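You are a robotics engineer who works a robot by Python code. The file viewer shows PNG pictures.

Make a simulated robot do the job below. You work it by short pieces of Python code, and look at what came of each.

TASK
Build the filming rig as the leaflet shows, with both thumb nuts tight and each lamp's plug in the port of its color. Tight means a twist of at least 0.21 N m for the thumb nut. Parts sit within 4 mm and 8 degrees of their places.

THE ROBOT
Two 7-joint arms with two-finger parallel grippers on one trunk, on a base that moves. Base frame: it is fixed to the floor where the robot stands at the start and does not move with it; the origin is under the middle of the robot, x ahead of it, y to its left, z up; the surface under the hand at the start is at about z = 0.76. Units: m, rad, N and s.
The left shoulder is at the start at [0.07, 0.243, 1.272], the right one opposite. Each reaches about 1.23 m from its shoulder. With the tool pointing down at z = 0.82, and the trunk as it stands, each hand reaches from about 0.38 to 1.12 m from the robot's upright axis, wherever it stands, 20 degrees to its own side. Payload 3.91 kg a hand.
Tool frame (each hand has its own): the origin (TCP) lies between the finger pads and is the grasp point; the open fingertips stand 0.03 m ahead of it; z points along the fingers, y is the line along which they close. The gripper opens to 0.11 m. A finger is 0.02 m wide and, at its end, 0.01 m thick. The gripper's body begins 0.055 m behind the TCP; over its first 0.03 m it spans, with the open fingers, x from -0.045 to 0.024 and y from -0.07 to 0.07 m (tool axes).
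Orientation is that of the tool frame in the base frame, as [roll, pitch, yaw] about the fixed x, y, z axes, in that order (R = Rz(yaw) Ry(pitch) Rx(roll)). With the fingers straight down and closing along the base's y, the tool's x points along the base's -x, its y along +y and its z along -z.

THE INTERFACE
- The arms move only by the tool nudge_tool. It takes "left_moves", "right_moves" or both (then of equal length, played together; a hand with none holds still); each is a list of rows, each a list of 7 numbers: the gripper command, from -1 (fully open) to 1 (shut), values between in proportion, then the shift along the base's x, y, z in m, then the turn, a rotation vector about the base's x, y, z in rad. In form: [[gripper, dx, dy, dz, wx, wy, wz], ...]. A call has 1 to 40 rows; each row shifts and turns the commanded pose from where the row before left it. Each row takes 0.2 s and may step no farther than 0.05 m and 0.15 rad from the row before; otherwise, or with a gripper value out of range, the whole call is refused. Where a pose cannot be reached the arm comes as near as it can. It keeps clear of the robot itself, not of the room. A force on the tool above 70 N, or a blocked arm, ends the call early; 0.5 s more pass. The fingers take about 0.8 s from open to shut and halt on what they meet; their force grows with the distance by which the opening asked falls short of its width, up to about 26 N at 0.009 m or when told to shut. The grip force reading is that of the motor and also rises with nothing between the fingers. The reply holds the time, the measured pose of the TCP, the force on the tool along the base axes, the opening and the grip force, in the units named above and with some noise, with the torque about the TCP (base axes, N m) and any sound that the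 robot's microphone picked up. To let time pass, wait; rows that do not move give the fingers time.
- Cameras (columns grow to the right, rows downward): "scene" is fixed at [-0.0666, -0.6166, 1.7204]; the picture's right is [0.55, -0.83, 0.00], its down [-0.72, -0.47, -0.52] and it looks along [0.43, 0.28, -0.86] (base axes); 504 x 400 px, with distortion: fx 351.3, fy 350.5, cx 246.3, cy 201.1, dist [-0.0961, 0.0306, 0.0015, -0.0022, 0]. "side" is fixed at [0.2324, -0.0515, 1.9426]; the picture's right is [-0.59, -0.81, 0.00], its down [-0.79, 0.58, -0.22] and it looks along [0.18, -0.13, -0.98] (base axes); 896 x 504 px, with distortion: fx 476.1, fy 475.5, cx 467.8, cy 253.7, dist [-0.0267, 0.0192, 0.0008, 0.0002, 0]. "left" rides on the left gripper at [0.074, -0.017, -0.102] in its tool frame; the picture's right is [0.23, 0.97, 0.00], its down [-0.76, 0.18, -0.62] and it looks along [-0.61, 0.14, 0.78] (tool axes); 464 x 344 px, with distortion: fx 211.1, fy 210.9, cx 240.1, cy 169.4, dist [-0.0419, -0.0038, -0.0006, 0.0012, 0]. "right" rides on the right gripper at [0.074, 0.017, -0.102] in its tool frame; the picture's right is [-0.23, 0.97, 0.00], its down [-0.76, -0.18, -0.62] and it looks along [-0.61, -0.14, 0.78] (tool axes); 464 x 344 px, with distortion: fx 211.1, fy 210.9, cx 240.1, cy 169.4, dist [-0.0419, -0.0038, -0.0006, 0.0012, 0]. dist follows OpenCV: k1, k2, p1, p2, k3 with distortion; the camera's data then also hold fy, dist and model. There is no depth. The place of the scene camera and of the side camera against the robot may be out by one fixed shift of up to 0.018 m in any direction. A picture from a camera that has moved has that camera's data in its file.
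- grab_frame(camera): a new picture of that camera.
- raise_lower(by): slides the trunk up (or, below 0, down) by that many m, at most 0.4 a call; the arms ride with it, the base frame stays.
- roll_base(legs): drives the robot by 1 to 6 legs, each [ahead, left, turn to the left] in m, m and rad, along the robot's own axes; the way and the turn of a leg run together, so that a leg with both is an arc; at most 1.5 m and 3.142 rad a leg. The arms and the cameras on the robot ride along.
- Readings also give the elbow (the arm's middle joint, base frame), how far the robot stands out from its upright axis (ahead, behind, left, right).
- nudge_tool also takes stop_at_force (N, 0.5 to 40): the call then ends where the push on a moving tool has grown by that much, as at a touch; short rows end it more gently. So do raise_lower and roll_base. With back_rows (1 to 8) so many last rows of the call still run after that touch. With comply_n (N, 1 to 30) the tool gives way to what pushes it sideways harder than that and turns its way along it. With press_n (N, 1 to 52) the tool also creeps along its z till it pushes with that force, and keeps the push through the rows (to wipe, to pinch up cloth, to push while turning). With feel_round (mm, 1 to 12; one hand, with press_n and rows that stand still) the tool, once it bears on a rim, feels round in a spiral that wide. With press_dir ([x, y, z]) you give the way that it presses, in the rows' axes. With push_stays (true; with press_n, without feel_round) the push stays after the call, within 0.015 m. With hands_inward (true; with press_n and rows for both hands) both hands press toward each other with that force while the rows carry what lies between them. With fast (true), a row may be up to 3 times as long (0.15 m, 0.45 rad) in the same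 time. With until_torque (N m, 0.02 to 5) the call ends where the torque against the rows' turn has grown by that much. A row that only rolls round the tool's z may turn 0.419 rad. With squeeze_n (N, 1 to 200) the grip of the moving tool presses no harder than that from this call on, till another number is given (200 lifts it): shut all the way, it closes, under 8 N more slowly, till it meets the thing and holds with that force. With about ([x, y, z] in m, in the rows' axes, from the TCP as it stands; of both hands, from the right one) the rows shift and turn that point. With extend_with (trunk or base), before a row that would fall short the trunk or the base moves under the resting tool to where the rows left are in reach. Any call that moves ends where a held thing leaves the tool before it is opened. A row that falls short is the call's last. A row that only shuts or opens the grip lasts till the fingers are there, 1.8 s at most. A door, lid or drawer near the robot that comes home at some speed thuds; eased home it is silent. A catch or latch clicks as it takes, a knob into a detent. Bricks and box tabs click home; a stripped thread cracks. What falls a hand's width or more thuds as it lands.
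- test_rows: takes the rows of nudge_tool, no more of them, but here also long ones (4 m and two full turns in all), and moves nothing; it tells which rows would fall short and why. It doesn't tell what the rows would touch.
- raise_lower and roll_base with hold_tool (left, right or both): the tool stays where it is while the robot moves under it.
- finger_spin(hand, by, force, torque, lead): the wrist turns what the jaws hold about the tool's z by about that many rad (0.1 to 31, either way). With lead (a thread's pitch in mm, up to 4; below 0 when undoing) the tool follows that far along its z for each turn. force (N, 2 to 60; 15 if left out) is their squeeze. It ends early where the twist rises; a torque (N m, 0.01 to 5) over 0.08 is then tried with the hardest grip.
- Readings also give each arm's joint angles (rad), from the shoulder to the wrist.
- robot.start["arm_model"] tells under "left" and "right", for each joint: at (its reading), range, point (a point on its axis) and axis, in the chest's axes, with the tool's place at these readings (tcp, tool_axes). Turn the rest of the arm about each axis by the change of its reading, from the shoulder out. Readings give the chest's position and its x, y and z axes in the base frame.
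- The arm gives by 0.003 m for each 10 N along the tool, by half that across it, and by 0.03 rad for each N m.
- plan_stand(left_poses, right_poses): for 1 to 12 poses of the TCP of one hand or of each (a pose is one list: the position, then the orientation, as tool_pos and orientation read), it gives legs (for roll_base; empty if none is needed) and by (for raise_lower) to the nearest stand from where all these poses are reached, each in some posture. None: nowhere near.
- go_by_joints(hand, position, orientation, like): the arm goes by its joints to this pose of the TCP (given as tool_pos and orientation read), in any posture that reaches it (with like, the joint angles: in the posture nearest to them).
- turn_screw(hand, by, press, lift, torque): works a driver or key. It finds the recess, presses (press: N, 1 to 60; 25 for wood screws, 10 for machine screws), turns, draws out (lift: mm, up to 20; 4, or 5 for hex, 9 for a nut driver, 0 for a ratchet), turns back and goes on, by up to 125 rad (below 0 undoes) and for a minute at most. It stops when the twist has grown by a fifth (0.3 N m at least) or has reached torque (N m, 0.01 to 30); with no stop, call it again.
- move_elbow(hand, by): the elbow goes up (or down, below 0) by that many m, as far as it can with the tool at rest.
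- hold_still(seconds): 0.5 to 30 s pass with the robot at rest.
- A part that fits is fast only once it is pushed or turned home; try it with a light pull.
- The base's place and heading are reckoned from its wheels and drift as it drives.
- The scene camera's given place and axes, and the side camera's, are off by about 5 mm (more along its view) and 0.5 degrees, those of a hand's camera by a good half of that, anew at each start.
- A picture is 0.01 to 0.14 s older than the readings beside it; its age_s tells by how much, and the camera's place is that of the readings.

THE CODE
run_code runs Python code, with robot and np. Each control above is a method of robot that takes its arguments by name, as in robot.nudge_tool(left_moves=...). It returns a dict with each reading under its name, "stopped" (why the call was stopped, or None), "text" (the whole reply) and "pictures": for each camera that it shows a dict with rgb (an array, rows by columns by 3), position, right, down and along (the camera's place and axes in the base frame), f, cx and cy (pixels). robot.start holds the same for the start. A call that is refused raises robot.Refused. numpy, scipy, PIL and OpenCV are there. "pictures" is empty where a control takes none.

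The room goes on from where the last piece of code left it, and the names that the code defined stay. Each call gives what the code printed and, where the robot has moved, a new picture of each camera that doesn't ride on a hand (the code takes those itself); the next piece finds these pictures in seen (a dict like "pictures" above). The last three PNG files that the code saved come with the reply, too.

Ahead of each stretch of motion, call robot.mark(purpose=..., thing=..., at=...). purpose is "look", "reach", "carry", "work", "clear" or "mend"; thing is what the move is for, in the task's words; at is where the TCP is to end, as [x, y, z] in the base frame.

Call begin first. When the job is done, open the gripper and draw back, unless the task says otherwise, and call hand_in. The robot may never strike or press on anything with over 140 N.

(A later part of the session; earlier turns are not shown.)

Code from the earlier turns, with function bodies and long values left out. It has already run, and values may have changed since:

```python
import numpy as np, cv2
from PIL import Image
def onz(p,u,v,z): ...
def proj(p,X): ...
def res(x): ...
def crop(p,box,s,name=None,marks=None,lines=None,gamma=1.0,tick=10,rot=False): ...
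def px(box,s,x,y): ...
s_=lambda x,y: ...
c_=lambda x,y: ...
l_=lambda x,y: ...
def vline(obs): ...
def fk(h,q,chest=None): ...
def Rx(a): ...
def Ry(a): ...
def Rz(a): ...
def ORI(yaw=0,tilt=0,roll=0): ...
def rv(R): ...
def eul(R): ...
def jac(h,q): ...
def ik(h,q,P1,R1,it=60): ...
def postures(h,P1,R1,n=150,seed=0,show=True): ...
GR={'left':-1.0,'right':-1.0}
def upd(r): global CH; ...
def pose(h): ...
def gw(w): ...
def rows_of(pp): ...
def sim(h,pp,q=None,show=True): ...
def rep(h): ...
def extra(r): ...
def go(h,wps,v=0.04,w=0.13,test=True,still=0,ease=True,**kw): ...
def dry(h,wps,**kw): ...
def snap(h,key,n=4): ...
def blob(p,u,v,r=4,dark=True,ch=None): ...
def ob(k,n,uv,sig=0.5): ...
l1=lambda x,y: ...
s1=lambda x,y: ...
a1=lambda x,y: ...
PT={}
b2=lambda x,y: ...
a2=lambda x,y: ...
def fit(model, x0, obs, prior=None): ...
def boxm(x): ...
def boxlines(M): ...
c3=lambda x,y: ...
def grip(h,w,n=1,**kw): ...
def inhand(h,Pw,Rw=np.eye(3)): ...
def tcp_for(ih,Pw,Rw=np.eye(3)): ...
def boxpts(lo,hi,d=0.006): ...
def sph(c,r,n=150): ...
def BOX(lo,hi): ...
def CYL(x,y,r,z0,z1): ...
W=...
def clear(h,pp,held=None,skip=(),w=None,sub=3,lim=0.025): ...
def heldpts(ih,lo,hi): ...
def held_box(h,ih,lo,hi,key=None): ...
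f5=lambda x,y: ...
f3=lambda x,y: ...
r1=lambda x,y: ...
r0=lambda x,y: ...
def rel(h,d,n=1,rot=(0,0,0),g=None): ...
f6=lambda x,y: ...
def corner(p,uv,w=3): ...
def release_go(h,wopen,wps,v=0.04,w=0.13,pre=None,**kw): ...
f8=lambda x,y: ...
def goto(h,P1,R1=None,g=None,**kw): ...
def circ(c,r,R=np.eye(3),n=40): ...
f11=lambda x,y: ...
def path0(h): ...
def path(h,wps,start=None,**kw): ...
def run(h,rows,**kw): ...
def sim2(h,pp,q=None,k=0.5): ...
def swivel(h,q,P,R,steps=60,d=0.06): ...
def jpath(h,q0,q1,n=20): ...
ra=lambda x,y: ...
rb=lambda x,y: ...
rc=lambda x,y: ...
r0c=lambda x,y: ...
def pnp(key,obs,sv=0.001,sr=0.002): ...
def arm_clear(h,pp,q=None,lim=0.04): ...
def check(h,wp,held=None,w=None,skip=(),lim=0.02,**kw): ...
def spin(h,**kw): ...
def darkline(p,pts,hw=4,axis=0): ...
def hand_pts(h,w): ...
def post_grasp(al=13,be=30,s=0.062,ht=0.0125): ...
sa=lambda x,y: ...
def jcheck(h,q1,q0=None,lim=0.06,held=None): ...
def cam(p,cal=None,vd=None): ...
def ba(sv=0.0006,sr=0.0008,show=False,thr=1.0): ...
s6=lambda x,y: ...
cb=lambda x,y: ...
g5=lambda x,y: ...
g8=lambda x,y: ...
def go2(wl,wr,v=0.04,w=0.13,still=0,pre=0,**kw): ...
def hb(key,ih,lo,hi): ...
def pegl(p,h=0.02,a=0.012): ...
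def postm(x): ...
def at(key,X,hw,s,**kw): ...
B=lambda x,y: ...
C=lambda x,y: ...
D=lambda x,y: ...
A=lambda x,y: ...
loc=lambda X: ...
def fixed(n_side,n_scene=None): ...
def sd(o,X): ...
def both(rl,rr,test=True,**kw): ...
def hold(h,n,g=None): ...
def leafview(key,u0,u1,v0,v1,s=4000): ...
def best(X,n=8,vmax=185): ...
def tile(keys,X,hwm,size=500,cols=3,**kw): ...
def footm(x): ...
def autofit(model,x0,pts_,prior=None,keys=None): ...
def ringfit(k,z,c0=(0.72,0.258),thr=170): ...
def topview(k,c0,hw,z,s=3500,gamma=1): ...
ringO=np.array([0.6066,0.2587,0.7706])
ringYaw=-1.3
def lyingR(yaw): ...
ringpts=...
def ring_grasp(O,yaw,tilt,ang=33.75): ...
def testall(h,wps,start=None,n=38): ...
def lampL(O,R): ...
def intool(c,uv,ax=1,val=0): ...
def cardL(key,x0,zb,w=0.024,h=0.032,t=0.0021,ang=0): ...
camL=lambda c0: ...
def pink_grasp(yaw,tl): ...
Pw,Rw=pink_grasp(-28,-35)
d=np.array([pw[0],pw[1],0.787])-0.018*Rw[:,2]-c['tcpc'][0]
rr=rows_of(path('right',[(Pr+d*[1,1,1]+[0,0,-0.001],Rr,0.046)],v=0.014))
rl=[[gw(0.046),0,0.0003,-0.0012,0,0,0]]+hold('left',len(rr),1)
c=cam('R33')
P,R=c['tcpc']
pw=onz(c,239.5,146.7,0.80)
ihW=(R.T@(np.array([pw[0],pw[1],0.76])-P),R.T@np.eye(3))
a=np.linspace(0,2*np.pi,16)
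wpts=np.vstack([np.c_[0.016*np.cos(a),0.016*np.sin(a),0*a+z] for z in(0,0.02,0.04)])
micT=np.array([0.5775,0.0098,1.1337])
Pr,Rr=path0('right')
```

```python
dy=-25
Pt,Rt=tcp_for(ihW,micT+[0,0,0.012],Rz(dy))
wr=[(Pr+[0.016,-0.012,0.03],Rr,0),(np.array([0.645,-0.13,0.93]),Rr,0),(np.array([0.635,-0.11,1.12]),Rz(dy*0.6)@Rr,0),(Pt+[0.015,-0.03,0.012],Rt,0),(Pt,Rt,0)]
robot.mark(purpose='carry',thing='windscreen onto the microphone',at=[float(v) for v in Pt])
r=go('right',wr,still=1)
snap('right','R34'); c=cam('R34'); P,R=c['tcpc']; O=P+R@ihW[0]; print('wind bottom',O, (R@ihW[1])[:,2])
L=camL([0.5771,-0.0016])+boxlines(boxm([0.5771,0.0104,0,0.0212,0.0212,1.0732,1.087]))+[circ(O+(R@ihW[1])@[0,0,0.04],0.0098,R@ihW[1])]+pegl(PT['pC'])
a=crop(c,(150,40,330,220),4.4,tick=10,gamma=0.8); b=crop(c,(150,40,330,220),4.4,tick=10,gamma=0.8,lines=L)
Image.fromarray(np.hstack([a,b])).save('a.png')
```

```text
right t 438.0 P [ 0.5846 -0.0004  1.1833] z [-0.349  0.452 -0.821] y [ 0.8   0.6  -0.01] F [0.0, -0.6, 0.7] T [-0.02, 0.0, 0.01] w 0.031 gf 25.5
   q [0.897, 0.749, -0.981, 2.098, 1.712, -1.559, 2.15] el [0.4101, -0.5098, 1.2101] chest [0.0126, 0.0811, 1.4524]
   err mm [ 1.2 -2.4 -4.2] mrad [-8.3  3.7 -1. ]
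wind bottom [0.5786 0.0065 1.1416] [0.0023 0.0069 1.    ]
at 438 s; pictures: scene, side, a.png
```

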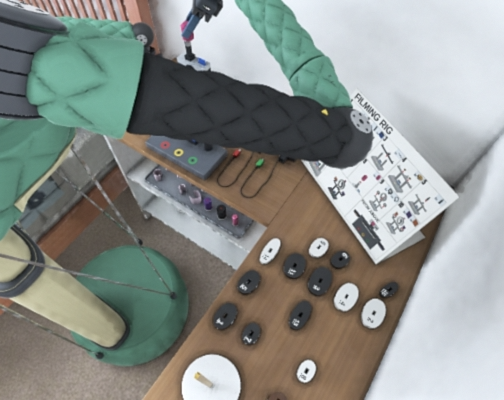

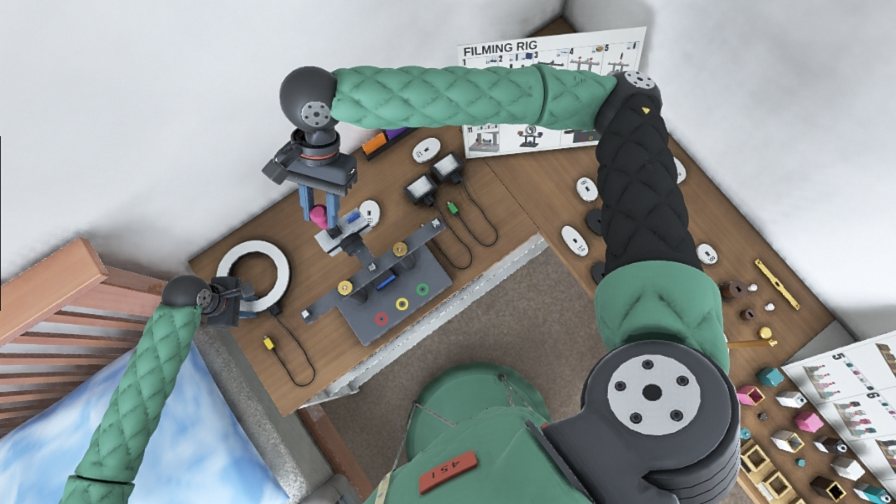

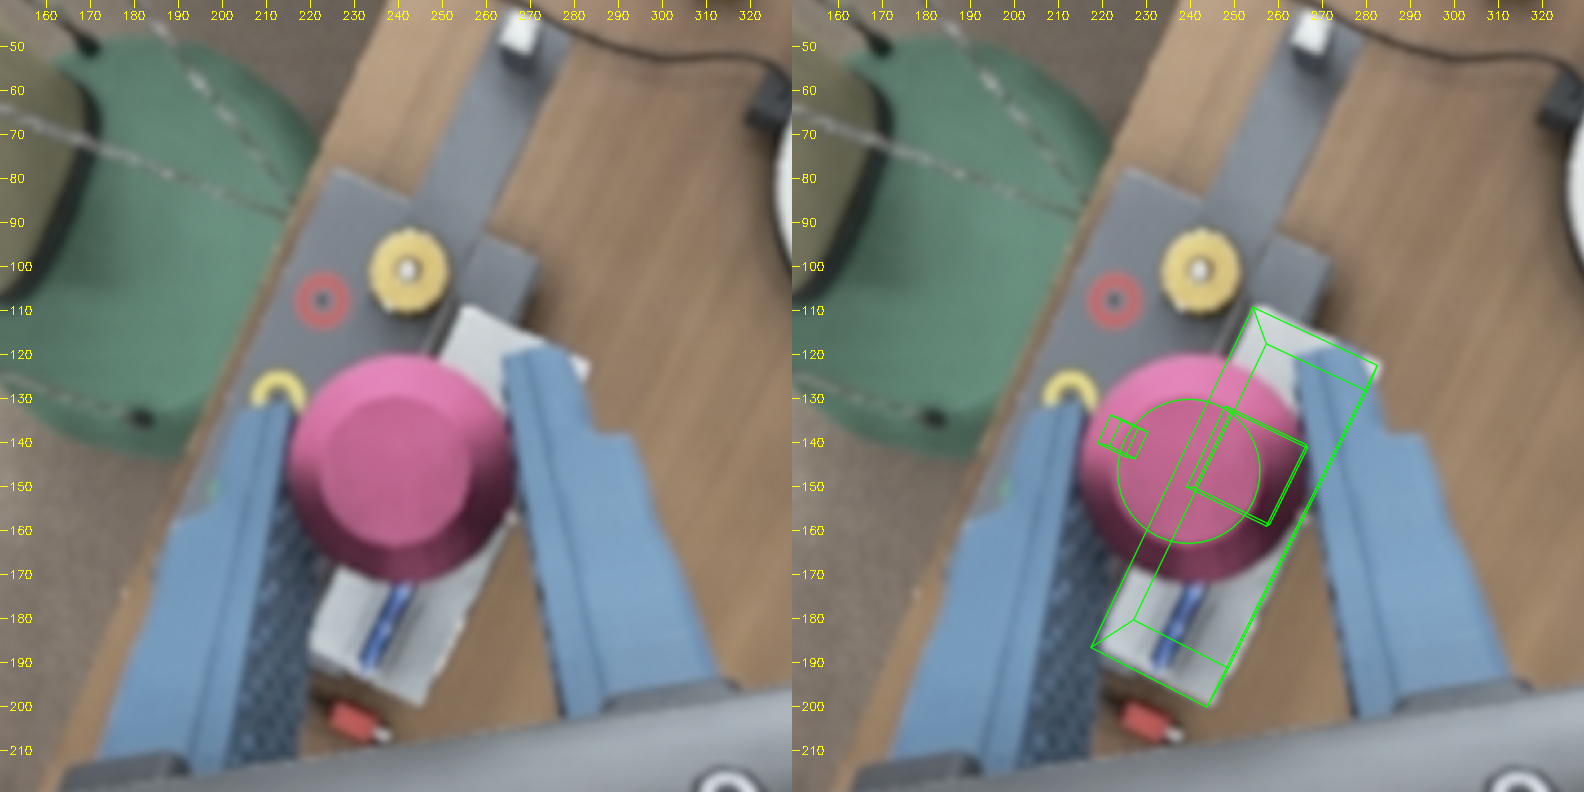

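```python
cs=np.array([onz(c,*uv,1.0732) for uv in[(255.5,108.5),(283.8,122),(245.3,200.3),(219.3,186.3)]]); print(cs.round(4)); cc=cs.mean(0); print(cc)
d=np.array([cc[0],cc[1]+0.0118,0])-O*[1,1,0]; print(d)
robot.mark(purpose='work',thing='slide windscreen onto the microphone',at=[0.584,0.003,1.14])
rows=[[1,d[0],d[1]*0.8,0.0,0.005,-0.002,0],[1,0,0,-0.003,0,0,0]]
r=run('right',rows+[[1,0,0,-0.004,0,0,0]]*11,stop_at_force=3)
snap('right','R35'); c=cam('R35'); P,R=c['tcpc']; O=P+R@ihW[0]; print('wind bottom',O, (R@ihW[1])[:,2])
L=camL([0.5771,-0.0016])+[circ(O+(R@ihW[1])@[0,0,0.04],0.0098,R@ihW[1])]
crop(c,(170,70,330,230),6,'a.png',tick=10,gamma=0.8,lines=L)
```

```text
[[ 0.5609  0.0478  1.0732]
 [ 0.5951  0.0475  1.0732]
 [ 0.5957 -0.0489  1.0732]
 [ 0.5619 -0.0482  1.0732]]
[ 0.5784 -0.0005  1.0732]
[-0.0002  0.0048  0.    ]
  >> stopped in row 13 (right hand): the force on the tool changed by as much as was asked; the commanded pose now lies on the row's line, as far along as the tool got
right t 441.2 P [0.5834 0.0039 1.1456] z [-0.342  0.458 -0.821] y [ 0.802  0.598 -0.   ] F [0.0, -0.7, 3.0] T [-0.01, 0.0, -0.02] w 0.031 gf 26.4
   q [0.855, 0.745, -1.005, 2.08, 1.66, -1.525, 2.112] el [0.399, -0.51, 1.1936] chest [0.0124, 0.0807, 1.4523]
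   err mm [ 0.2 -2.   0. ] mrad [-7.4 -2.1 -3.9]
wind bottom [0.578  0.0114 1.1036] [-0.0042  0.0014  1.    ]
at 441 s; pictures: scene, side, a.png
```

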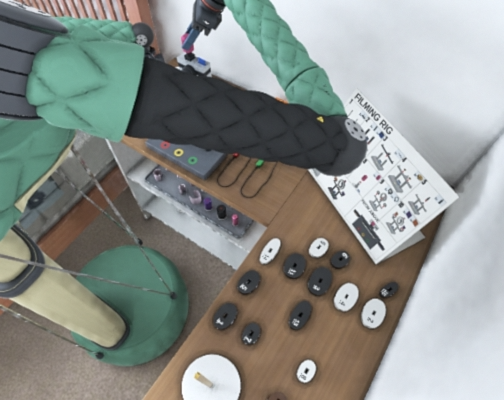

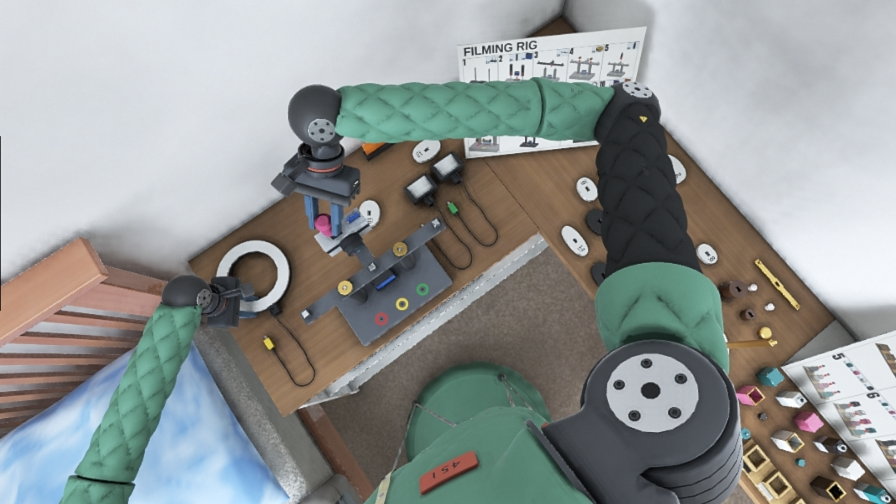

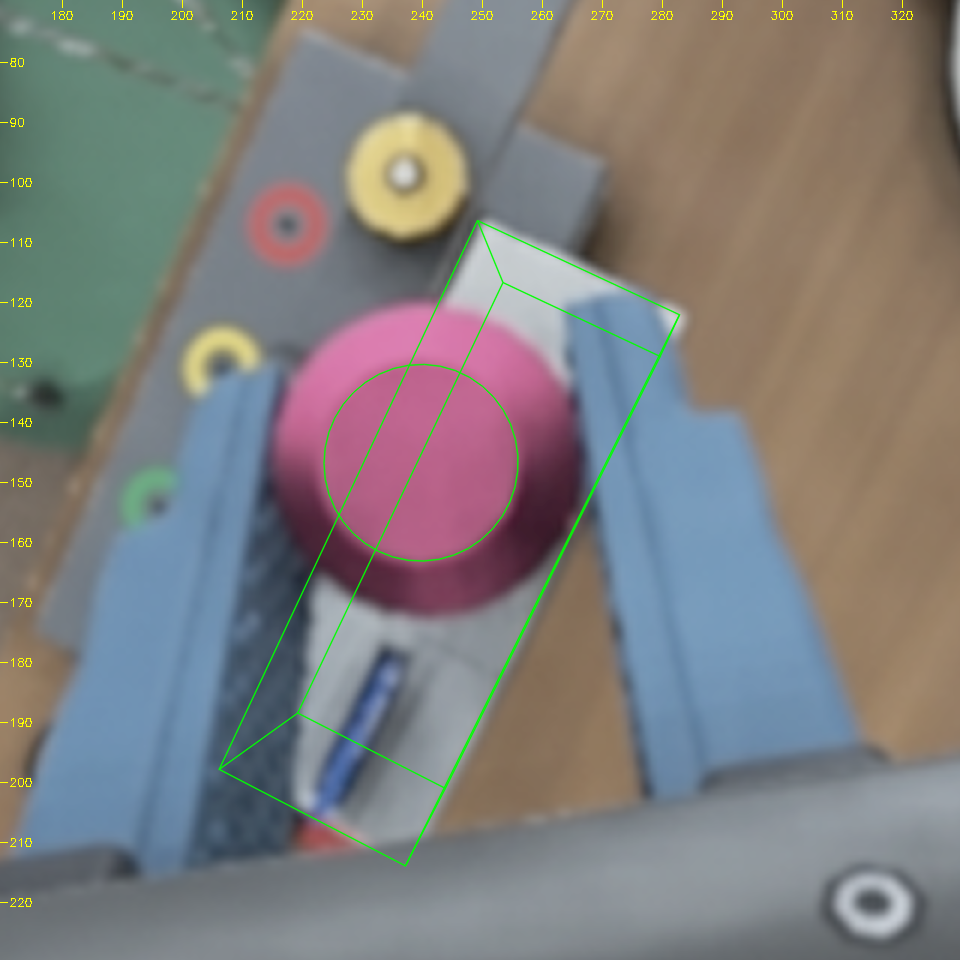

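```python
r=run('right',[[1,0,0,-0.002,0,0,0]]*2+hold('right',2),stop_at_force=14); print(r.get('right_mean force'))
snap('right','R36'); c=cam('R36'); P,R=c['tcpc']; O=P+R@ihW[0]; print('wind bottom',O, (R@ihW[1])[:,2])
fixed('S11','C9')
Image.fromarray(np.hstack([at('C9',[0.577,0,1.1],28,12),at('S11',[0.577,0,1.1],28,12)])).save('a.png')
```

```text
right t 442.2 P [0.5825 0.0028 1.1457] z [-0.343  0.459 -0.82 ] y [0.801 0.599 0.   ] F [1.6, -0.9, 9.6] T [0.01, 0.04, -0.02] w 0.031 gf 26.3
   q [0.852, 0.747, -1.004, 2.08, 1.66, -1.522, 2.108] el [0.3951, -0.5091, 1.1918] chest [0.0112, 0.0796, 1.4522]
   err mm [-0.7 -3.1  4.1] mrad [-5.2 -1.7 -2.6]
[1.21, 0.41, 9.46]
wind bottom [0.5776 0.0109 1.1032] [-0.0047 -0.001   1.    ]
at 442 s; pictures: scene, side, a.png
```

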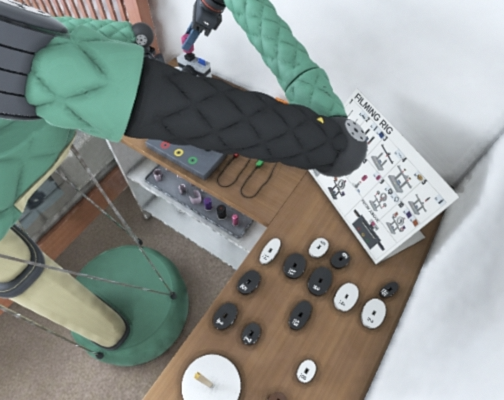

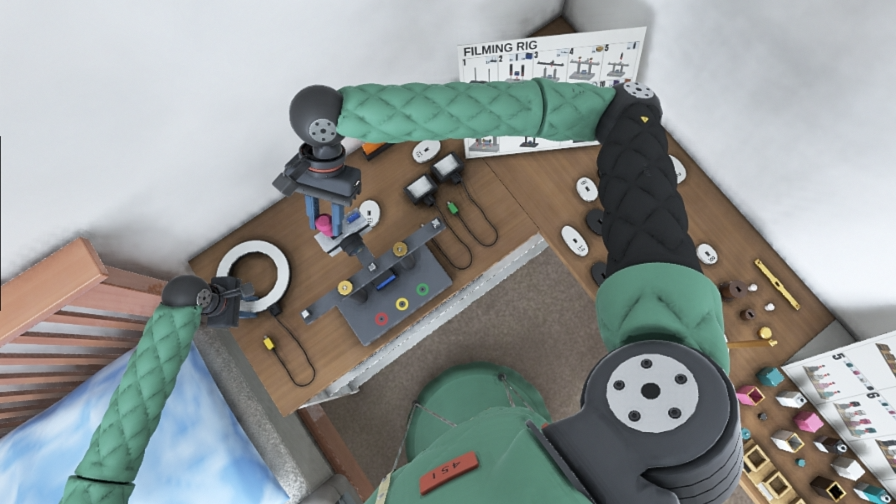

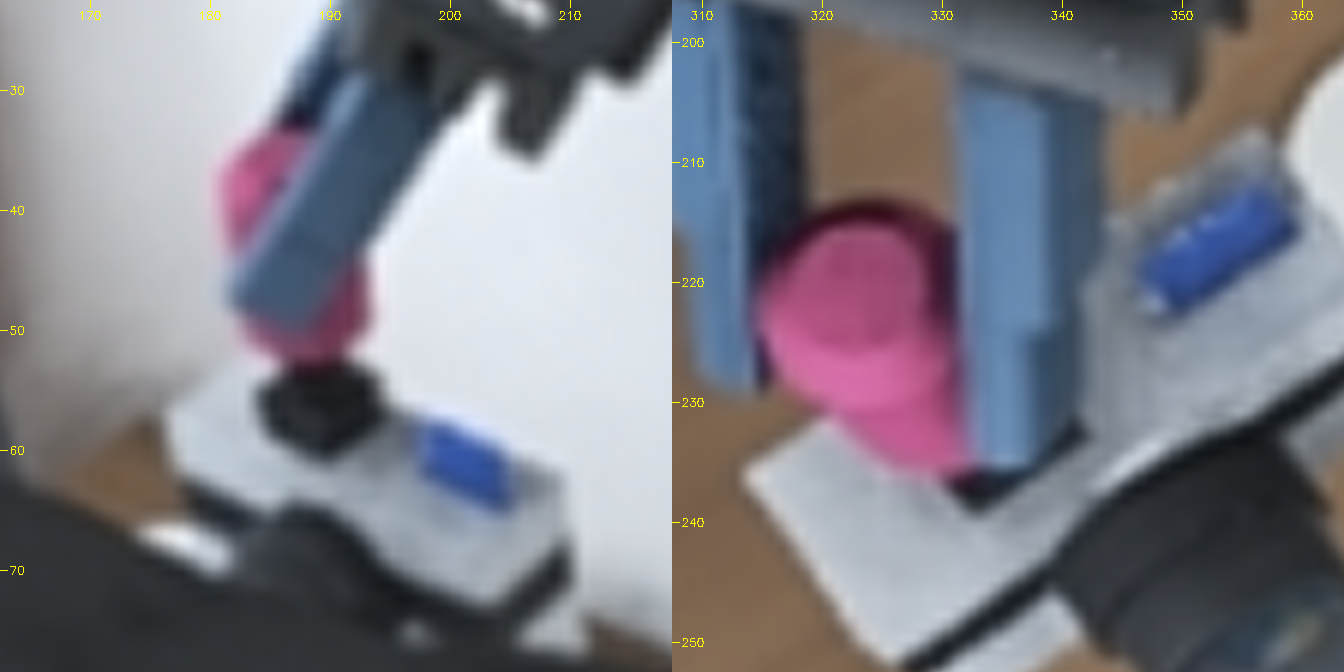

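```python
c=cam('C9'); print([proj(c,[0.5765,-0.0445,1.0732+h]).round(1) for h in(0,0.013,0.016,0.02)])
print(best([0.665,-0.207,0.78],14)); print(best([0.675,-0.298,0.78],14))
crop(cam('R18'),(0,20,140,220),6,'a.png',tick=10,gamma=0.55)
crop(cam('L12'),(0,40,130,140),9,'b.png',tick=10,gamma=0.55)
crop(cam('R28'),(255,90,345,190),10,'c.png',tick=10,gamma=0.55)
```

```text
[array([204.5,  64.9]), array([204.1,  61.1]), array([204. ,  60.2]), array([203.8,  59. ])]
[(1.51, 'L13'), (1.6, 'R1'), (1.62, 'L16'), (1.66, 'L6'), (1.66, 'L7'), (1.69, 'L12'), (1.69, 'L5'), (1.76, 'R8'), (1.8, 'R9'), (1.87, 'R7'), (1.91, 'L21'), (1.94, 'L0'), (1.94, 'R6'), (1.96, 'L11')]
[(1.01, 'R22'), (1.08, 'R25'), (1.09, 'R18'), (1.09, 'R19'), (1.65, 'R1'), (1.85, 'L16'), (1.98, 'R0'), (1.99, 'L5'), (2.0, 'R9'), (2.04, 'R8'), (2.15, 'R6'), (2.17, 'L21'), (2.21, 'L0'), (2.25, 'L20')]
at 442 s; pictures: a.png, b.png, c.png
```

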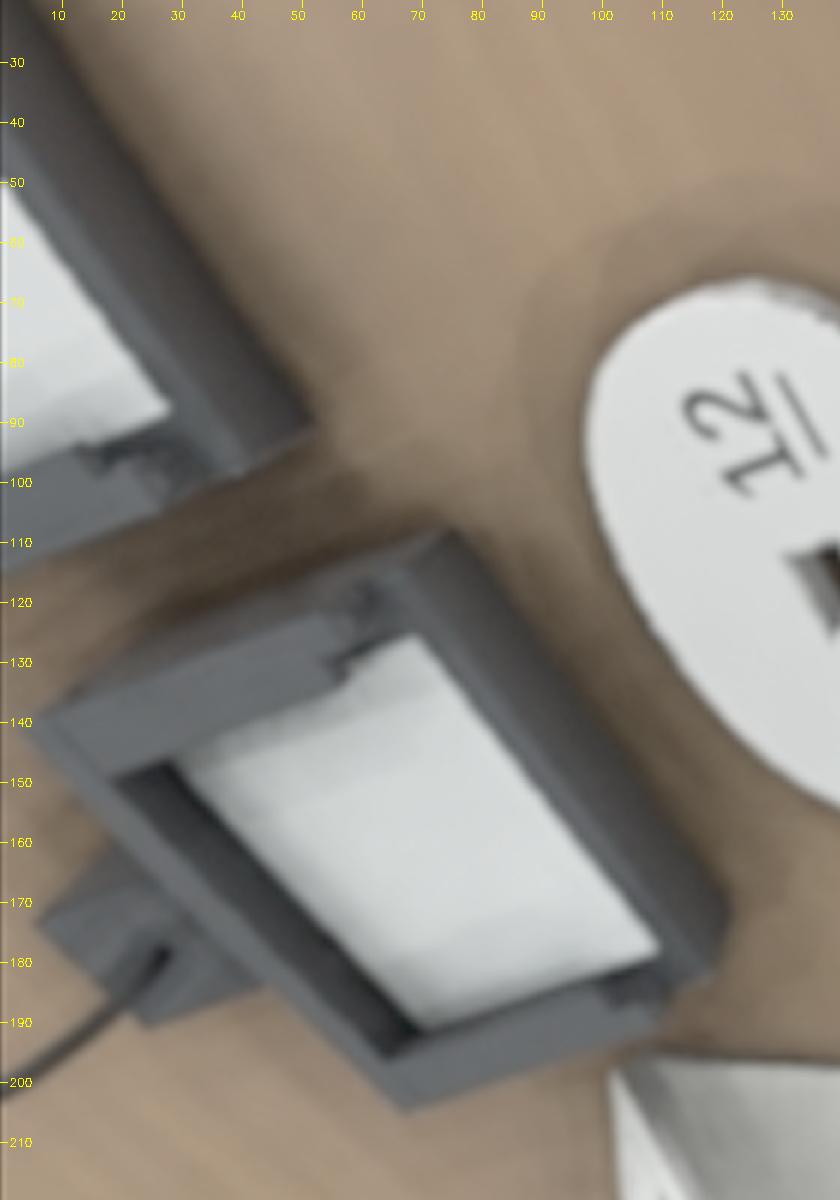

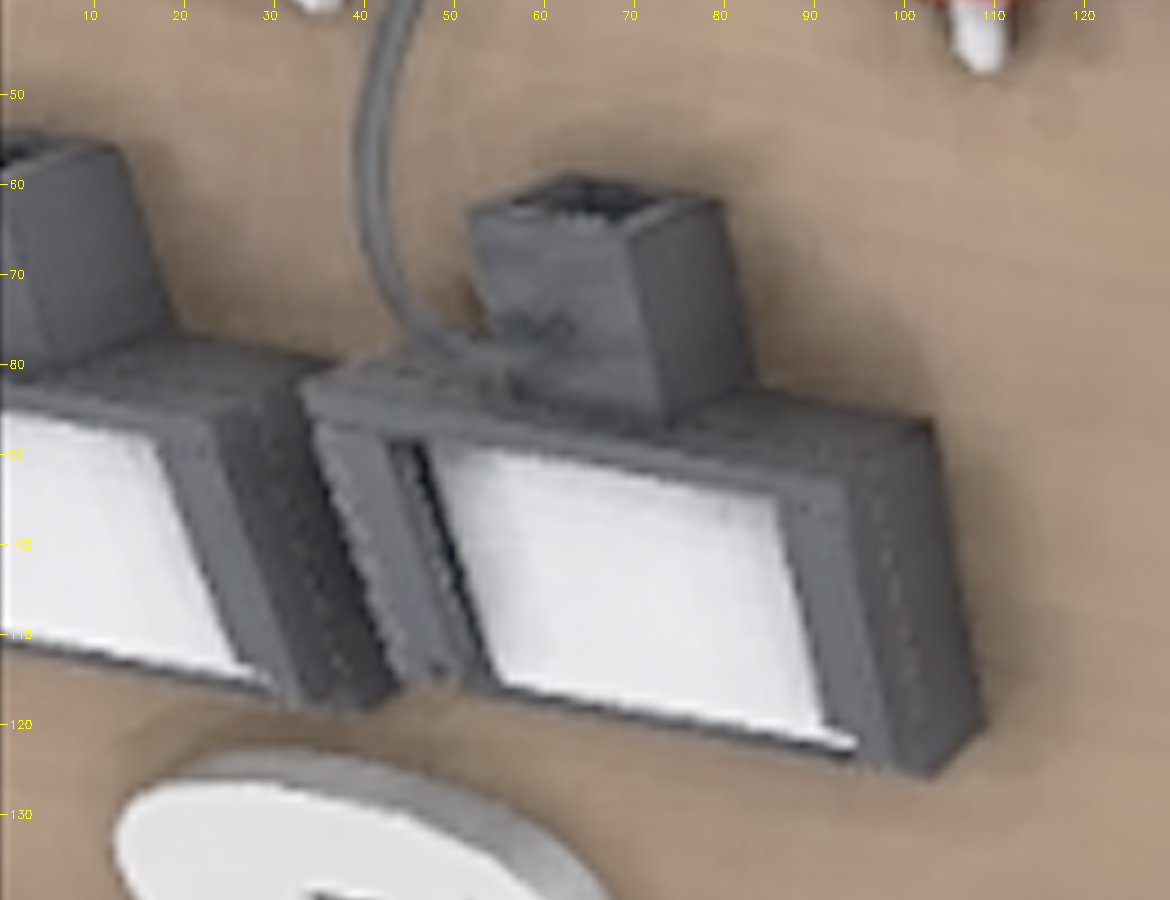

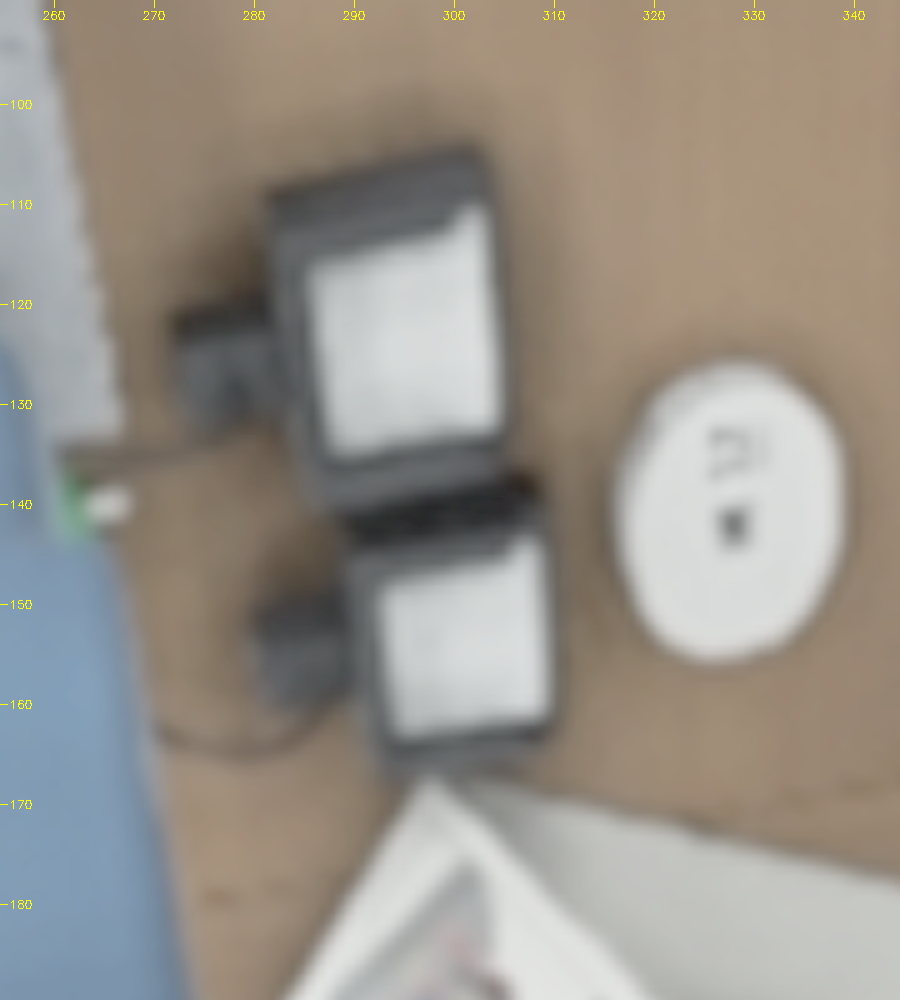

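```python
def lamp_local(s):
    fl,H,Wd,xb,xr,hr=s; M={}
    for j in(-1,1):
        M[('mf',j)]=[-0.0106,j*0.0106,0]; M[('mb',j)]=[0.0106,j*0.0106,0]
        M[('bf',j)]=[xr,j*Wd/2,fl]; M[('bb',j)]=[0.0106,j*Wd/2,fl]; M[('rt',j)]=[xr,j*Wd/2,fl+hr]
        M[('tb',j)]=[0.0106,j*Wd/2,fl+H]; M[('tf',j)]=[xb,j*Wd/2,fl+H]
    return {k:np.array(v) for k,v in M.items()}
def lampsm(x):
    M={}; Lc=lamp_local(x[6:])
    for n,(cx,cy,yw) in(('r',x[:3]),('g',x[3:6])):
        for k,v in Lc.items(): M[(n,)+k]=np.array([cx,cy,0.7706])+lyingR(np.degrees(yw))@v
    return M
obs=[('R18',('g','bf',1),(4.5,141)),('R18',('g','bf',-1),(67.5,205)),('R18',('g','rt',1),(53.5,121)),('R18',('g','rt',-1),(110,190)),('R18',('g','tb',1),(75,107.5)),('R18',('g','tb',-1),(122,171)),('R18',('g','tf',1),(65,114)),('R18',('g','tf',-1),(118.5,182)),('R18',('g','mf',1),(5.5,173.3)),('R18',('g','mf',-1),(24.5,191.3)),
('R18',('r','tb',-1),(52.5,91)),('R18',('r','tf',-1),(41,98)),
('L12',('r','mf',1),(69,65.5)),('L12',('r','mf',-1),(51.5,63)),('L12',('r','mb',1),(80,62)),('L12',('r','mb',-1),(63,58.7)),('L12',('r','bf',1),(93.3,93.3)),('L12',('r','bf',-1),(33,82)),('L12',('r','bb',1),(103.3,86.5)),('L12',('r','tb',1),(109.3,120)),('L12',('r','tf',1),(103,126)),
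('R28',('r','bb',1),(281,108.5)),('R28',('r','tb',1),(303,104)),('R28',('r','mb',1),(271.5,121)),('R28',('r','bf',-1),(286.8,140.5)),('R28',('g','bf',-1),(292.7,167.8)),('R28',('g','tb',1),(308.5,137))]
xl=fit(lampsm,[0.615,-0.207,0,0.625,-0.298,0,0.022,0.052,0.075,-0.01,-0.018,0.042],obs)
LS=xl[6:]
def lampLines(O,R,s=None):
    fl,H,Wd,xb,xr,hr=LS if s is None else s
    B=lambda lo,hi: boxlines({(i,j,k):O+R@np.array([(lo[0],0,hi[0])[i+1],(lo[1],0,hi[1])[j+1],(lo[2],hi[2])[k]]) for i in(-1,1) for j in(-1,1) for k in(0,1)})
    return B([-0.0106,-0.0106,0],[0.0106,0.0106,fl])+B([xb,-Wd/2,fl],[0.0106,Wd/2,fl+H])+B([xr,-Wd/2,fl],[xb,Wd/2,fl+hr])
OR,YR,OG,YG=np.r_[xl[:2],0.7706],np.degrees(xl[2]),np.r_[xl[3:5],0.7706],np.degrees(xl[5])
LL=lampLines(OR,lyingR(YR))+lampLines(OG,lyingR(YG))
Image.fromarray(tile(['R18','L12','R15','L13','R8','S11'],[0.66,-0.25,0.775],0.11,gamma=0.6,lines=LL,size=520)).save('a.png')
```

```text
x [ 0.6118 -0.2086  0.0037  0.6212 -0.2994  0.0107  0.026   0.0505  0.0734 -0.0068 -0.0145  0.0433] res [-1.1 -0.5  0.6 -0.4 -0.1 -0.   0.  -0.4 -0.3 -0.6  0.3  1.   1.3  0.1  0.3  0.1 -0.5  1.  -0.3  0.4 -1.3  0.3 -0.7 -0.4 -0.5  1.3 -0.9  0.3 -0.8  0.3 -0.8
  0.3 -0.4  0.5  0.3  0.3 -0.1  0.5 -0.6  0.9 -0.4  0.6 -0.4 -0.2 -0.5 -0.5 -0.3 -0.3 -1.1 -0.1  0.   0.2 -0.4 -0.8]
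at 442 s; pictures: a.png
```

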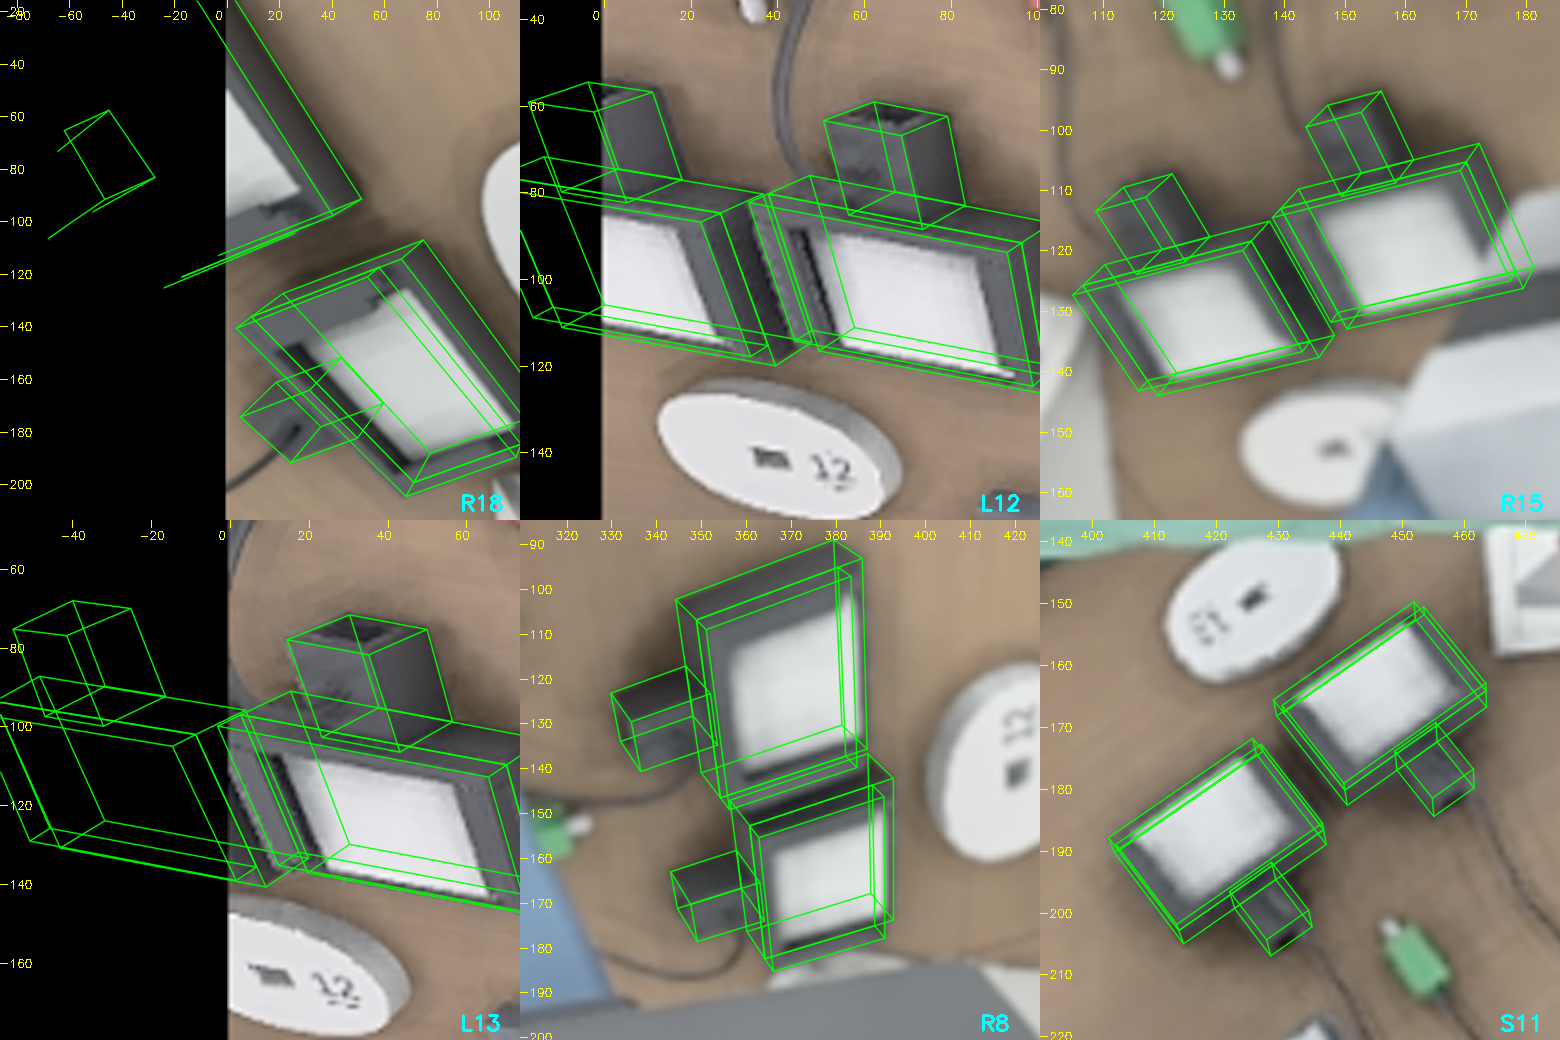

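```python
W.pop('pink'); W.pop('lamps'); W.pop('ring'); W.pop('cabR')
W['micM']=CYL(0.5775,0.0104,0.016,1.073,1.144)
W['lampR']=BOX([OR[0]+0.026,OR[1]-0.0367,0.76],[OR[0]+0.0765,OR[1]+0.0367,0.7852]); W['lampG']=BOX([OG[0]+0.026,OG[1]-0.0367,0.76],[OG[0]+0.0765,OG[1]+0.0367,0.7852])
W['d12']=CYL(0.7426,-0.2835,0.036,0.76,0.771); W['d10']=CYL(0.6872,-0.0648,0.034,0.76,0.771)
c=cam('L50'); P,R=c['tcpc']
f1,f2=onz(c,297.3,20.7,0.7812),onz(c,307.3,64.8,0.7812); g1,g2=onz(c,252,38.5,0.7812),onz(c,264,81,0.7812); print(f1,f2,g1,g2)
Oc=(f1+f2)/2*[1,1,0]+[0,0,0.7706]; yw=np.degrees(np.arctan2(*(((g1+g2)-(f1+f2))[[1,0]]))); print(Oc,yw,np.degrees(np.arctan2(-(f2-f1)[0],(f2-f1)[1])))
ihR=(R.T@(Oc-P),R.T@lyingR(-1.3)); print(ihR[0])
lamppts=np.vstack([boxpts([-0.0106,-0.0106,0],[0.0106,0.0106,0.026],0.005),boxpts([-0.0145,-0.0367,0.026],[0.0106,0.0367,0.0765],0.005)])
def lamp_grasp(O,yaw,tilt,zt=0.772,s=0.048):
    Rl=lyingR(yaw); R=ORI(yaw,tilt); g=O+Rl@[0,0,s]; tip=np.array([g[0],g[1],zt]); P=tip-0.03*R[:,2]; return P,R,(R.T@(O-P),R.T@Rl)
Pr,Rr=path0('right'); pL=np.array([0.5158,0.1635,0.9525])
for tl in(-25,):
    P,R,ih=lamp_grasp(OR,YR,tl); print('---',tl,P.round(4),ih[0].round(4))
    wr=[(Pr-Rr[:,2]*0.05,Rr,0.05),(np.array([0.665,-0.13,1.10]),ORI(-25,-28),0.07),(P+[0.005,0,0.10],R,0.081),(P,R,0.081)]
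    E=check('right',wr,lim=0.02)
    wc=[tcp_for(ih,OR+[0,0,0.04],lyingR(YR))+(0.073,),tcp_for(ih,[0.565,-0.235,0.885],Ry(55))+(0.073,),tcp_for(ih,[0.48,-0.2,0.965],Ry(8))+(0.073,),tcp_for(ih,[0.468,0.0,0.975])+(0.073,),tcp_for(ih,[0.475,0.14,0.972])+(0.073,),tcp_for(ih,pL+[0,0,0.01])+(0.073,),tcp_for(ih,pL-[0,0,0.0205])+(0.08,)]
    pp=path('right',wc,start=(P,R)); print(len(pp)); clear('right',pp,lamppts@ih[1].T+ih[0],skip=('lampR','pL','table'),lim=0.02); arm_clear('right',pp,q=E[-1][4:])
    print(testall('right',wr+wc))
```

```text
[0.607  0.2473 0.7812] [0.6072 0.2686 0.7812] [0.6305 0.2464 0.7812] [0.6314 0.2677 0.7812]
[0.6071 0.2579 0.7706] -2.0805455499065424 -0.6354841421196701
[0.0603 0.018  0.0356]
--- -25 [ 0.6725 -0.2084  0.7992] [0.0429 0.     0.0516]
15 rows every row is in reach
  clr ('fingers', 'lampG') -1.5 at [ 0.672 -0.208  0.799]
  clr ('fingers', 'lampR') 3.6 at [ 0.672 -0.208  0.799]
  clr ('fingers', 'micM') 7.1 at [0.585 0.003 1.146]
  clr ('fingers', 'table') 8.2 at [ 0.672 -0.208  0.799]
sim2 elbow min [ 0.3885 -0.5334  1.166 ] max [ 0.4036 -0.4912  1.2414] err 0.0 q [ 0.81  0.72 -1.35  1.42  1.33 -1.54  0.67]
  arm []
26
  clr ('held', 'bar') 0.0 at [0.487 0.163 0.993]
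  clr ('fingers', 'lampG') 3.6 at [ 0.672 -0.208  0.804]
  clr ('held', 'pR') 5.1 at [ 0.508 -0.212  0.999]
  clr ('fingers', 'pR') 14.4 at [ 0.522 -0.216  0.991]
  clr ('held', 'lampG') 17.2 at [ 0.671 -0.209  0.824]
sim2 elbow min [ 0.166  -0.6609  0.987 ] max [ 0.3882 -0.3266  1.2755] err 0.0008 q [ 0.43  0.38 -1.43  2.16 -0.65 -1.65  1.35]
  arm []
right hand would fall short: row 11 (row 11: joint 4 at its end (1 is at the shoulder); short by 0.023 m and 0.035 rad; another posture of the arm reaches the last pose; with extend_with the robot looks for a place from which the rows are in reach)
at 442 s; pictures: scene, side
```

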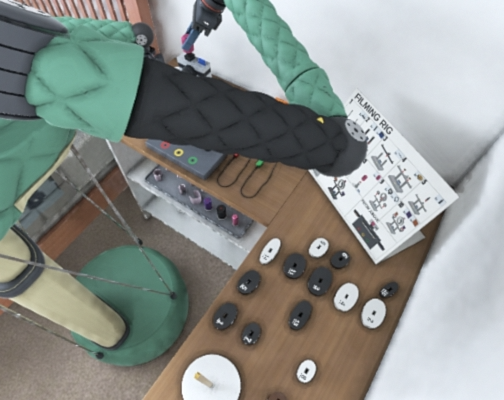

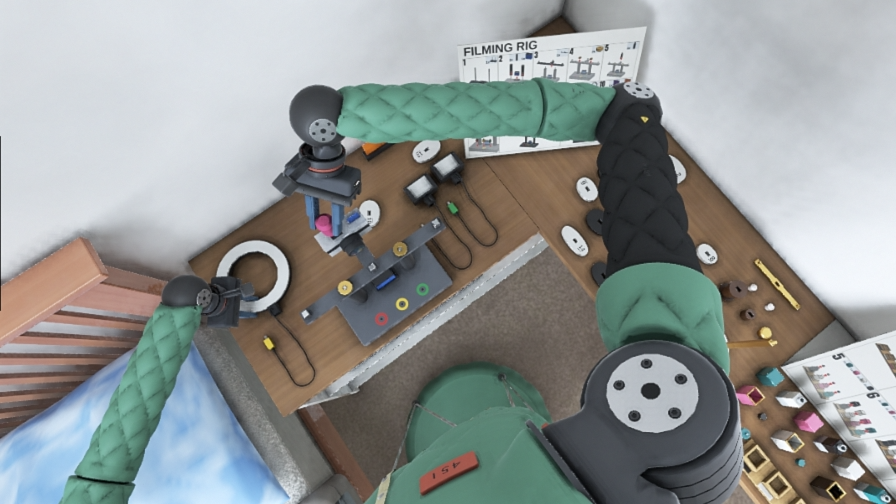

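```python
print([j['range'] for j in robot.start['arm_model']['right']['joints']] if 'joints' in robot.start['arm_model']['right'] else robot.start['arm_model']['right'])
def redpath(ih): return [tcp_for(ih,OR+[0,0,0.04],lyingR(YR))+(0.073,),tcp_for(ih,[0.54,-0.25,0.90],Ry(80))+(0.073,),tcp_for(ih,[0.435,-0.2,0.96],Ry(68))+(0.073,),tcp_for(ih,[0.425,-0.02,0.965],Ry(42))+(0.073,),tcp_for(ih,[0.465,0.135,0.972],Ry(6))+(0.073,),tcp_for(ih,pL+[0,0,0.01])+(0.073,),tcp_for(ih,pL-[0,0,0.0205])+(0.08,)]
def greenpath(ih): return [tcp_for(ih,OG+[0,0,0.04],lyingR(YG))+(0.073,),tcp_for(ih,[0.575,-0.27,0.89],Ry(50))+(0.073,),tcp_for(ih,[0.52,-0.215,0.968],Ry(6))+(0.073,),tcp_for(ih,PT['pR']+[0,0,0.01])+(0.073,),tcp_for(ih,PT['pR']-[0,0,0.0205])+(0.08,)]
for tl in(-20,-10,0):
    for nm,O,Y,pf in(('red',OR,YR,redpath),('green',OG,YG,greenpath)):
        P,R,ih=lamp_grasp(O,Y,tl,0.774); print('---',nm,tl)
        wr=[(Pr-Rr[:,2]*0.05,Rr,0.05),(np.array([0.665,-0.13,1.10]),ORI(-25,-28),0.07),(P+[0.005,0,0.10],R,0.081),(P,R,0.081)]
        wc=pf(ih); Pf,Rf,_=wc[-1]
        pp=path('right',wr+wc+[(Pf-Rf[:,2]*0.03,Rf,0.08)],n=39,ease=False)
        print(robot.test_rows(right_moves=rows_of(pp))['text'])
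        E=sim2('right',pp); print('q4 max',E[:,7].max().round(2),'q6',E[:,9].min().round(2),E[:,9].max().round(2))
```

```text
{'at': [0.35273, 1.25926, -0.29932, 2.14728, 1.35438, -1.78181, 0.6531], 'range': [[-1.15192, 2.96706], [-0.40143, 2.56563], [-2.56563, 2.56563], [0.03491, 2.51327], [-2.86234, 2.86234], [-2.00713, 2.00713], [-3.00197, 3.00197]], 'point': [[0.0601, -0.1522, 0.0017], [0.0601, -0.2388, 0.0019], [0.0777, -0.3934, -0.0442], [0.1554, -0.7507, -0.1489], [0.3025, -0.6834, -0.1216], [0.5652, -0.4814, -0.0479], [0.5659, -0.4817, -0.1029]], 'axis': [[0.0, -1.0, 0.0029], [-0.9357, -0.001, -0.3528], [0.1081, -0.9527, -0.284], [-0.045, -0.2901, 0.9559], [0.7737, 0.5952, 0.2171], [0.6075, -0.7942, 0.0123], [0.0137, -0.005, -0.9999]], 'slides': [False, False, False, False, False, False, False], 'tcp': [0.5678, -0.4823, -0.2379], 'tool_axes': [[-0.9999, 0.0001, -0.0137], [0.0001, 1.0, -0.005], [0.0137, -0.005, -0.9999]]}
--- red -20
every row is in reach
sim2 elbow min [ 0.253  -0.6389  1.0082] max [ 0.4032 -0.3314  1.2785] err 0.0 q [ 0.53  0.39 -1.61  2.19 -0.73 -1.76  1.45]
q4 max 2.49 q6 -1.87 -1.43
--- green -20
every row is in reach
sim2 elbow min [ 0.152  -0.662   1.1908] max [ 0.4029 -0.5089  1.2827] err 0.0 q [ 0.28  1.12 -1.34  2.42 -0.77 -1.29  1.7 ]
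q4 max 2.44 q6 -1.75 -1.08
--- red -10
every row is in reach
sim2 elbow min [ 0.2325 -0.6471  1.0007] max [ 0.4031 -0.3346  1.281 ] err 0.0 q [ 0.49  0.39 -1.64  2.12 -0.94 -1.71  1.48]
q4 max 2.51 q6 -1.8 -1.34
--- green -10
every row is in reach
sim2 elbow min [ 0.1318 -0.6592  1.1736] max [ 0.4029 -0.5089  1.2733] err 0.0 q [ 0.19  1.09 -1.3   2.35 -1.02 -1.29  1.78]
q4 max 2.39 q6 -1.75 -1.03
--- red 0
right hand would fall short: row 28 (row 28: joint 4 at its end (1 is at the shoulder); short by 0.034 m and 0.087 rad; another posture of the arm reaches the last pose; with extend_with the robot looks for a place from which the rows are in reach)
sim2 elbow min [ 0.2131 -0.6532  0.9985] max [ 0.4031 -0.3348  1.2813] err 0.0059 q [ 0.49  0.39 -1.68  2.05 -1.13 -1.69  1.54]
q4 max 2.51 q6 -1.76 -1.24
--- green 0
every row is in reach
sim2 elbow min [ 0.1161 -0.6558  1.1533] max [ 0.4029 -0.5089  1.2639] err 0.0 q [ 0.12  1.05 -1.27  2.26 -1.26 -1.3   1.88]
q4 max 2.33 q6 -1.75 -0.98
at 442 s; pictures: scene, side
```

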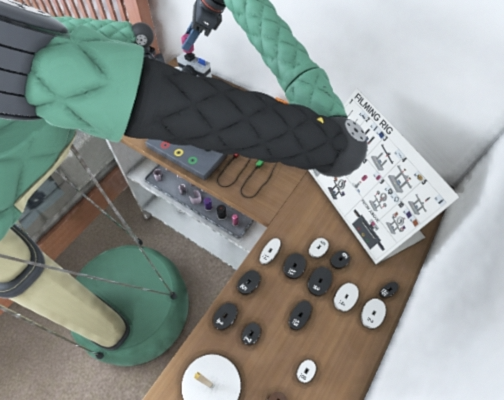

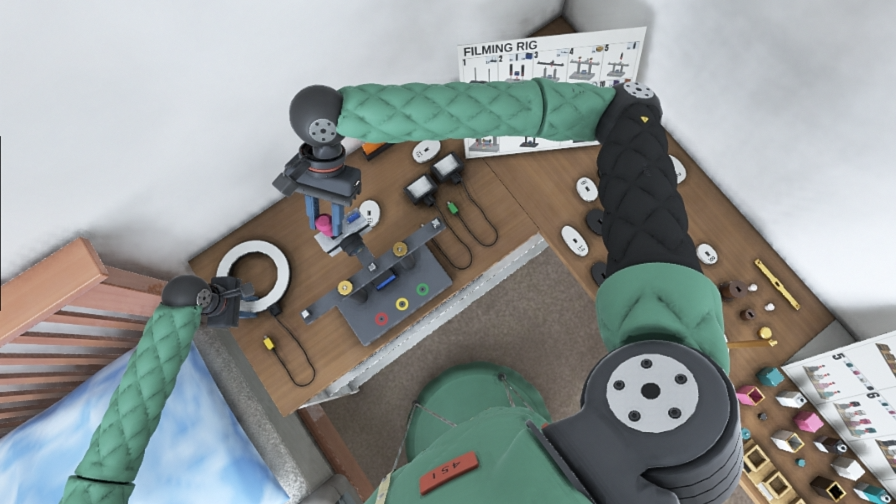

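```python
PgR,RgR,ihLr=lamp_grasp(OR,YR,-20,0.7742)
Pr,Rr=path0('right'); st=(Pr+[0,0,0.003],Rr)
GR['right']=gw(0.048)
wr=[(st[0]-Rr[:,2]*0.04,Rr,0.05),(np.array([0.665,-0.13,1.10]),ORI(-25,-26),0.07),(PgR+[0.003,0,0.11],RgR,0.081),(PgR+[0,0,0.036],RgR,0.081)]
ppr=path('right',wr,start=st); clear('right',ppr,lim=0.02)
rr=[[1,0,0,0.003,0,0,0],[gw(0.048),0,0,0,0,0,0]]+rows_of(ppr); GR['right']=1
pC=PT['pC']
wc=[tcp_for(ihR,Oc+[0,0,0.04],lyingR(-1.3))+(0,),tcp_for(ihR,[0.555,0.265,0.885],Ry(55))+(0,),tcp_for(ihR,[0.485,0.21,0.968],Ry(5))+(0,),tcp_for(ihR,[0.487,0.05,0.972])+(0,),tcp_for(ihR,pC+[0,0,0.012])+(0,)]
check('left',wc,held=ringpts@ihR[1].T+ihR[0],w=0.028,lim=0.02,skip=('table',))
rl=rows_of(path('left',wc,v=0.035,w=0.11)); print(len(rl),len(rr))
robot.mark(purpose='carry',thing='ring light to the centre peg (left hand); reach the red-plug lamp (right hand)',at=[float(v) for v in wc[-1][0]])
r=both(hold('left',2)+rl+hold('left',1),rr)
snap('left','L51'); snap('right','R37')
c=cam('L51'); P,R=c['tcpc']; O=P+R@ihR[0]; print('ring foot',O,rv(R@ihR[1]))
crop(c,(120,0,420,200),5,'a.png',lines=lampL(O,R@ihR[1])+pegl(pC),tick=20,gamma=0.7)
crop(cam('R37'),(100,20,400,230),5,'b.png',lines=LL,tick=20,gamma=0.7)
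```

```text
clr ('fingers', 'micM') 7.1 at [0.585 0.004 1.149]
20 rows every row is in reach
  clr ('held', 'lens') 8.0 at [0.492 0.044 1.016]
  clr ('fingers', 'lens') 12.0 at [0.492 0.044 1.016]
  clr ('held', 'pC') 12.5 at [0.492 0.044 1.016]
  clr ('held', 'pL') 18.2 at [0.521 0.281 0.98 ]
sim2 elbow min [0.1035 0.5441 0.9624] max [0.3266 0.7645 1.1653] err 0.0 q [ 0.13  0.48 -1.18  2.2  -1.05 -1.16  2.27]
  arm []
23 16
left t 448.7 P [0.4924 0.0406 1.0177] z [ 0.982 -0.157 -0.106] y [-0.001  0.556 -0.831] F [0.2, 0.4, -2.2] T [0.13, 0.04, 0.02] w 0.0276 gf 25.8
   q [0.113, 0.482, -1.166, 2.213, -1.058, -1.148, 2.267] el [0.1404, 0.544, 0.961] chest [0.0099, 0.0764, 1.4534]
   err [ 0.7 -3.   1.6]
right t 448.7 P [ 0.6667 -0.215   0.8374] z [-0.338  0.    -0.941] y [-0.     1.     0.001] F [-0.3, -1.3, -0.5] T [0.04, 0.0, 0.0] w 0.0809 gf 0.1
   q [0.775, 0.789, -1.253, 1.576, 1.253, -1.557, 0.737] el [0.3616, -0.5219, 1.1728] chest [0.0099, 0.0764, 1.4534]
   err [-3.3 -6.6 -1. ]
ring foot [ 0.516  -0.0038  0.966 ] [0.0015 0.0001 0.0007]
at 449 s; pictures: scene, side, a.png, b.png
```

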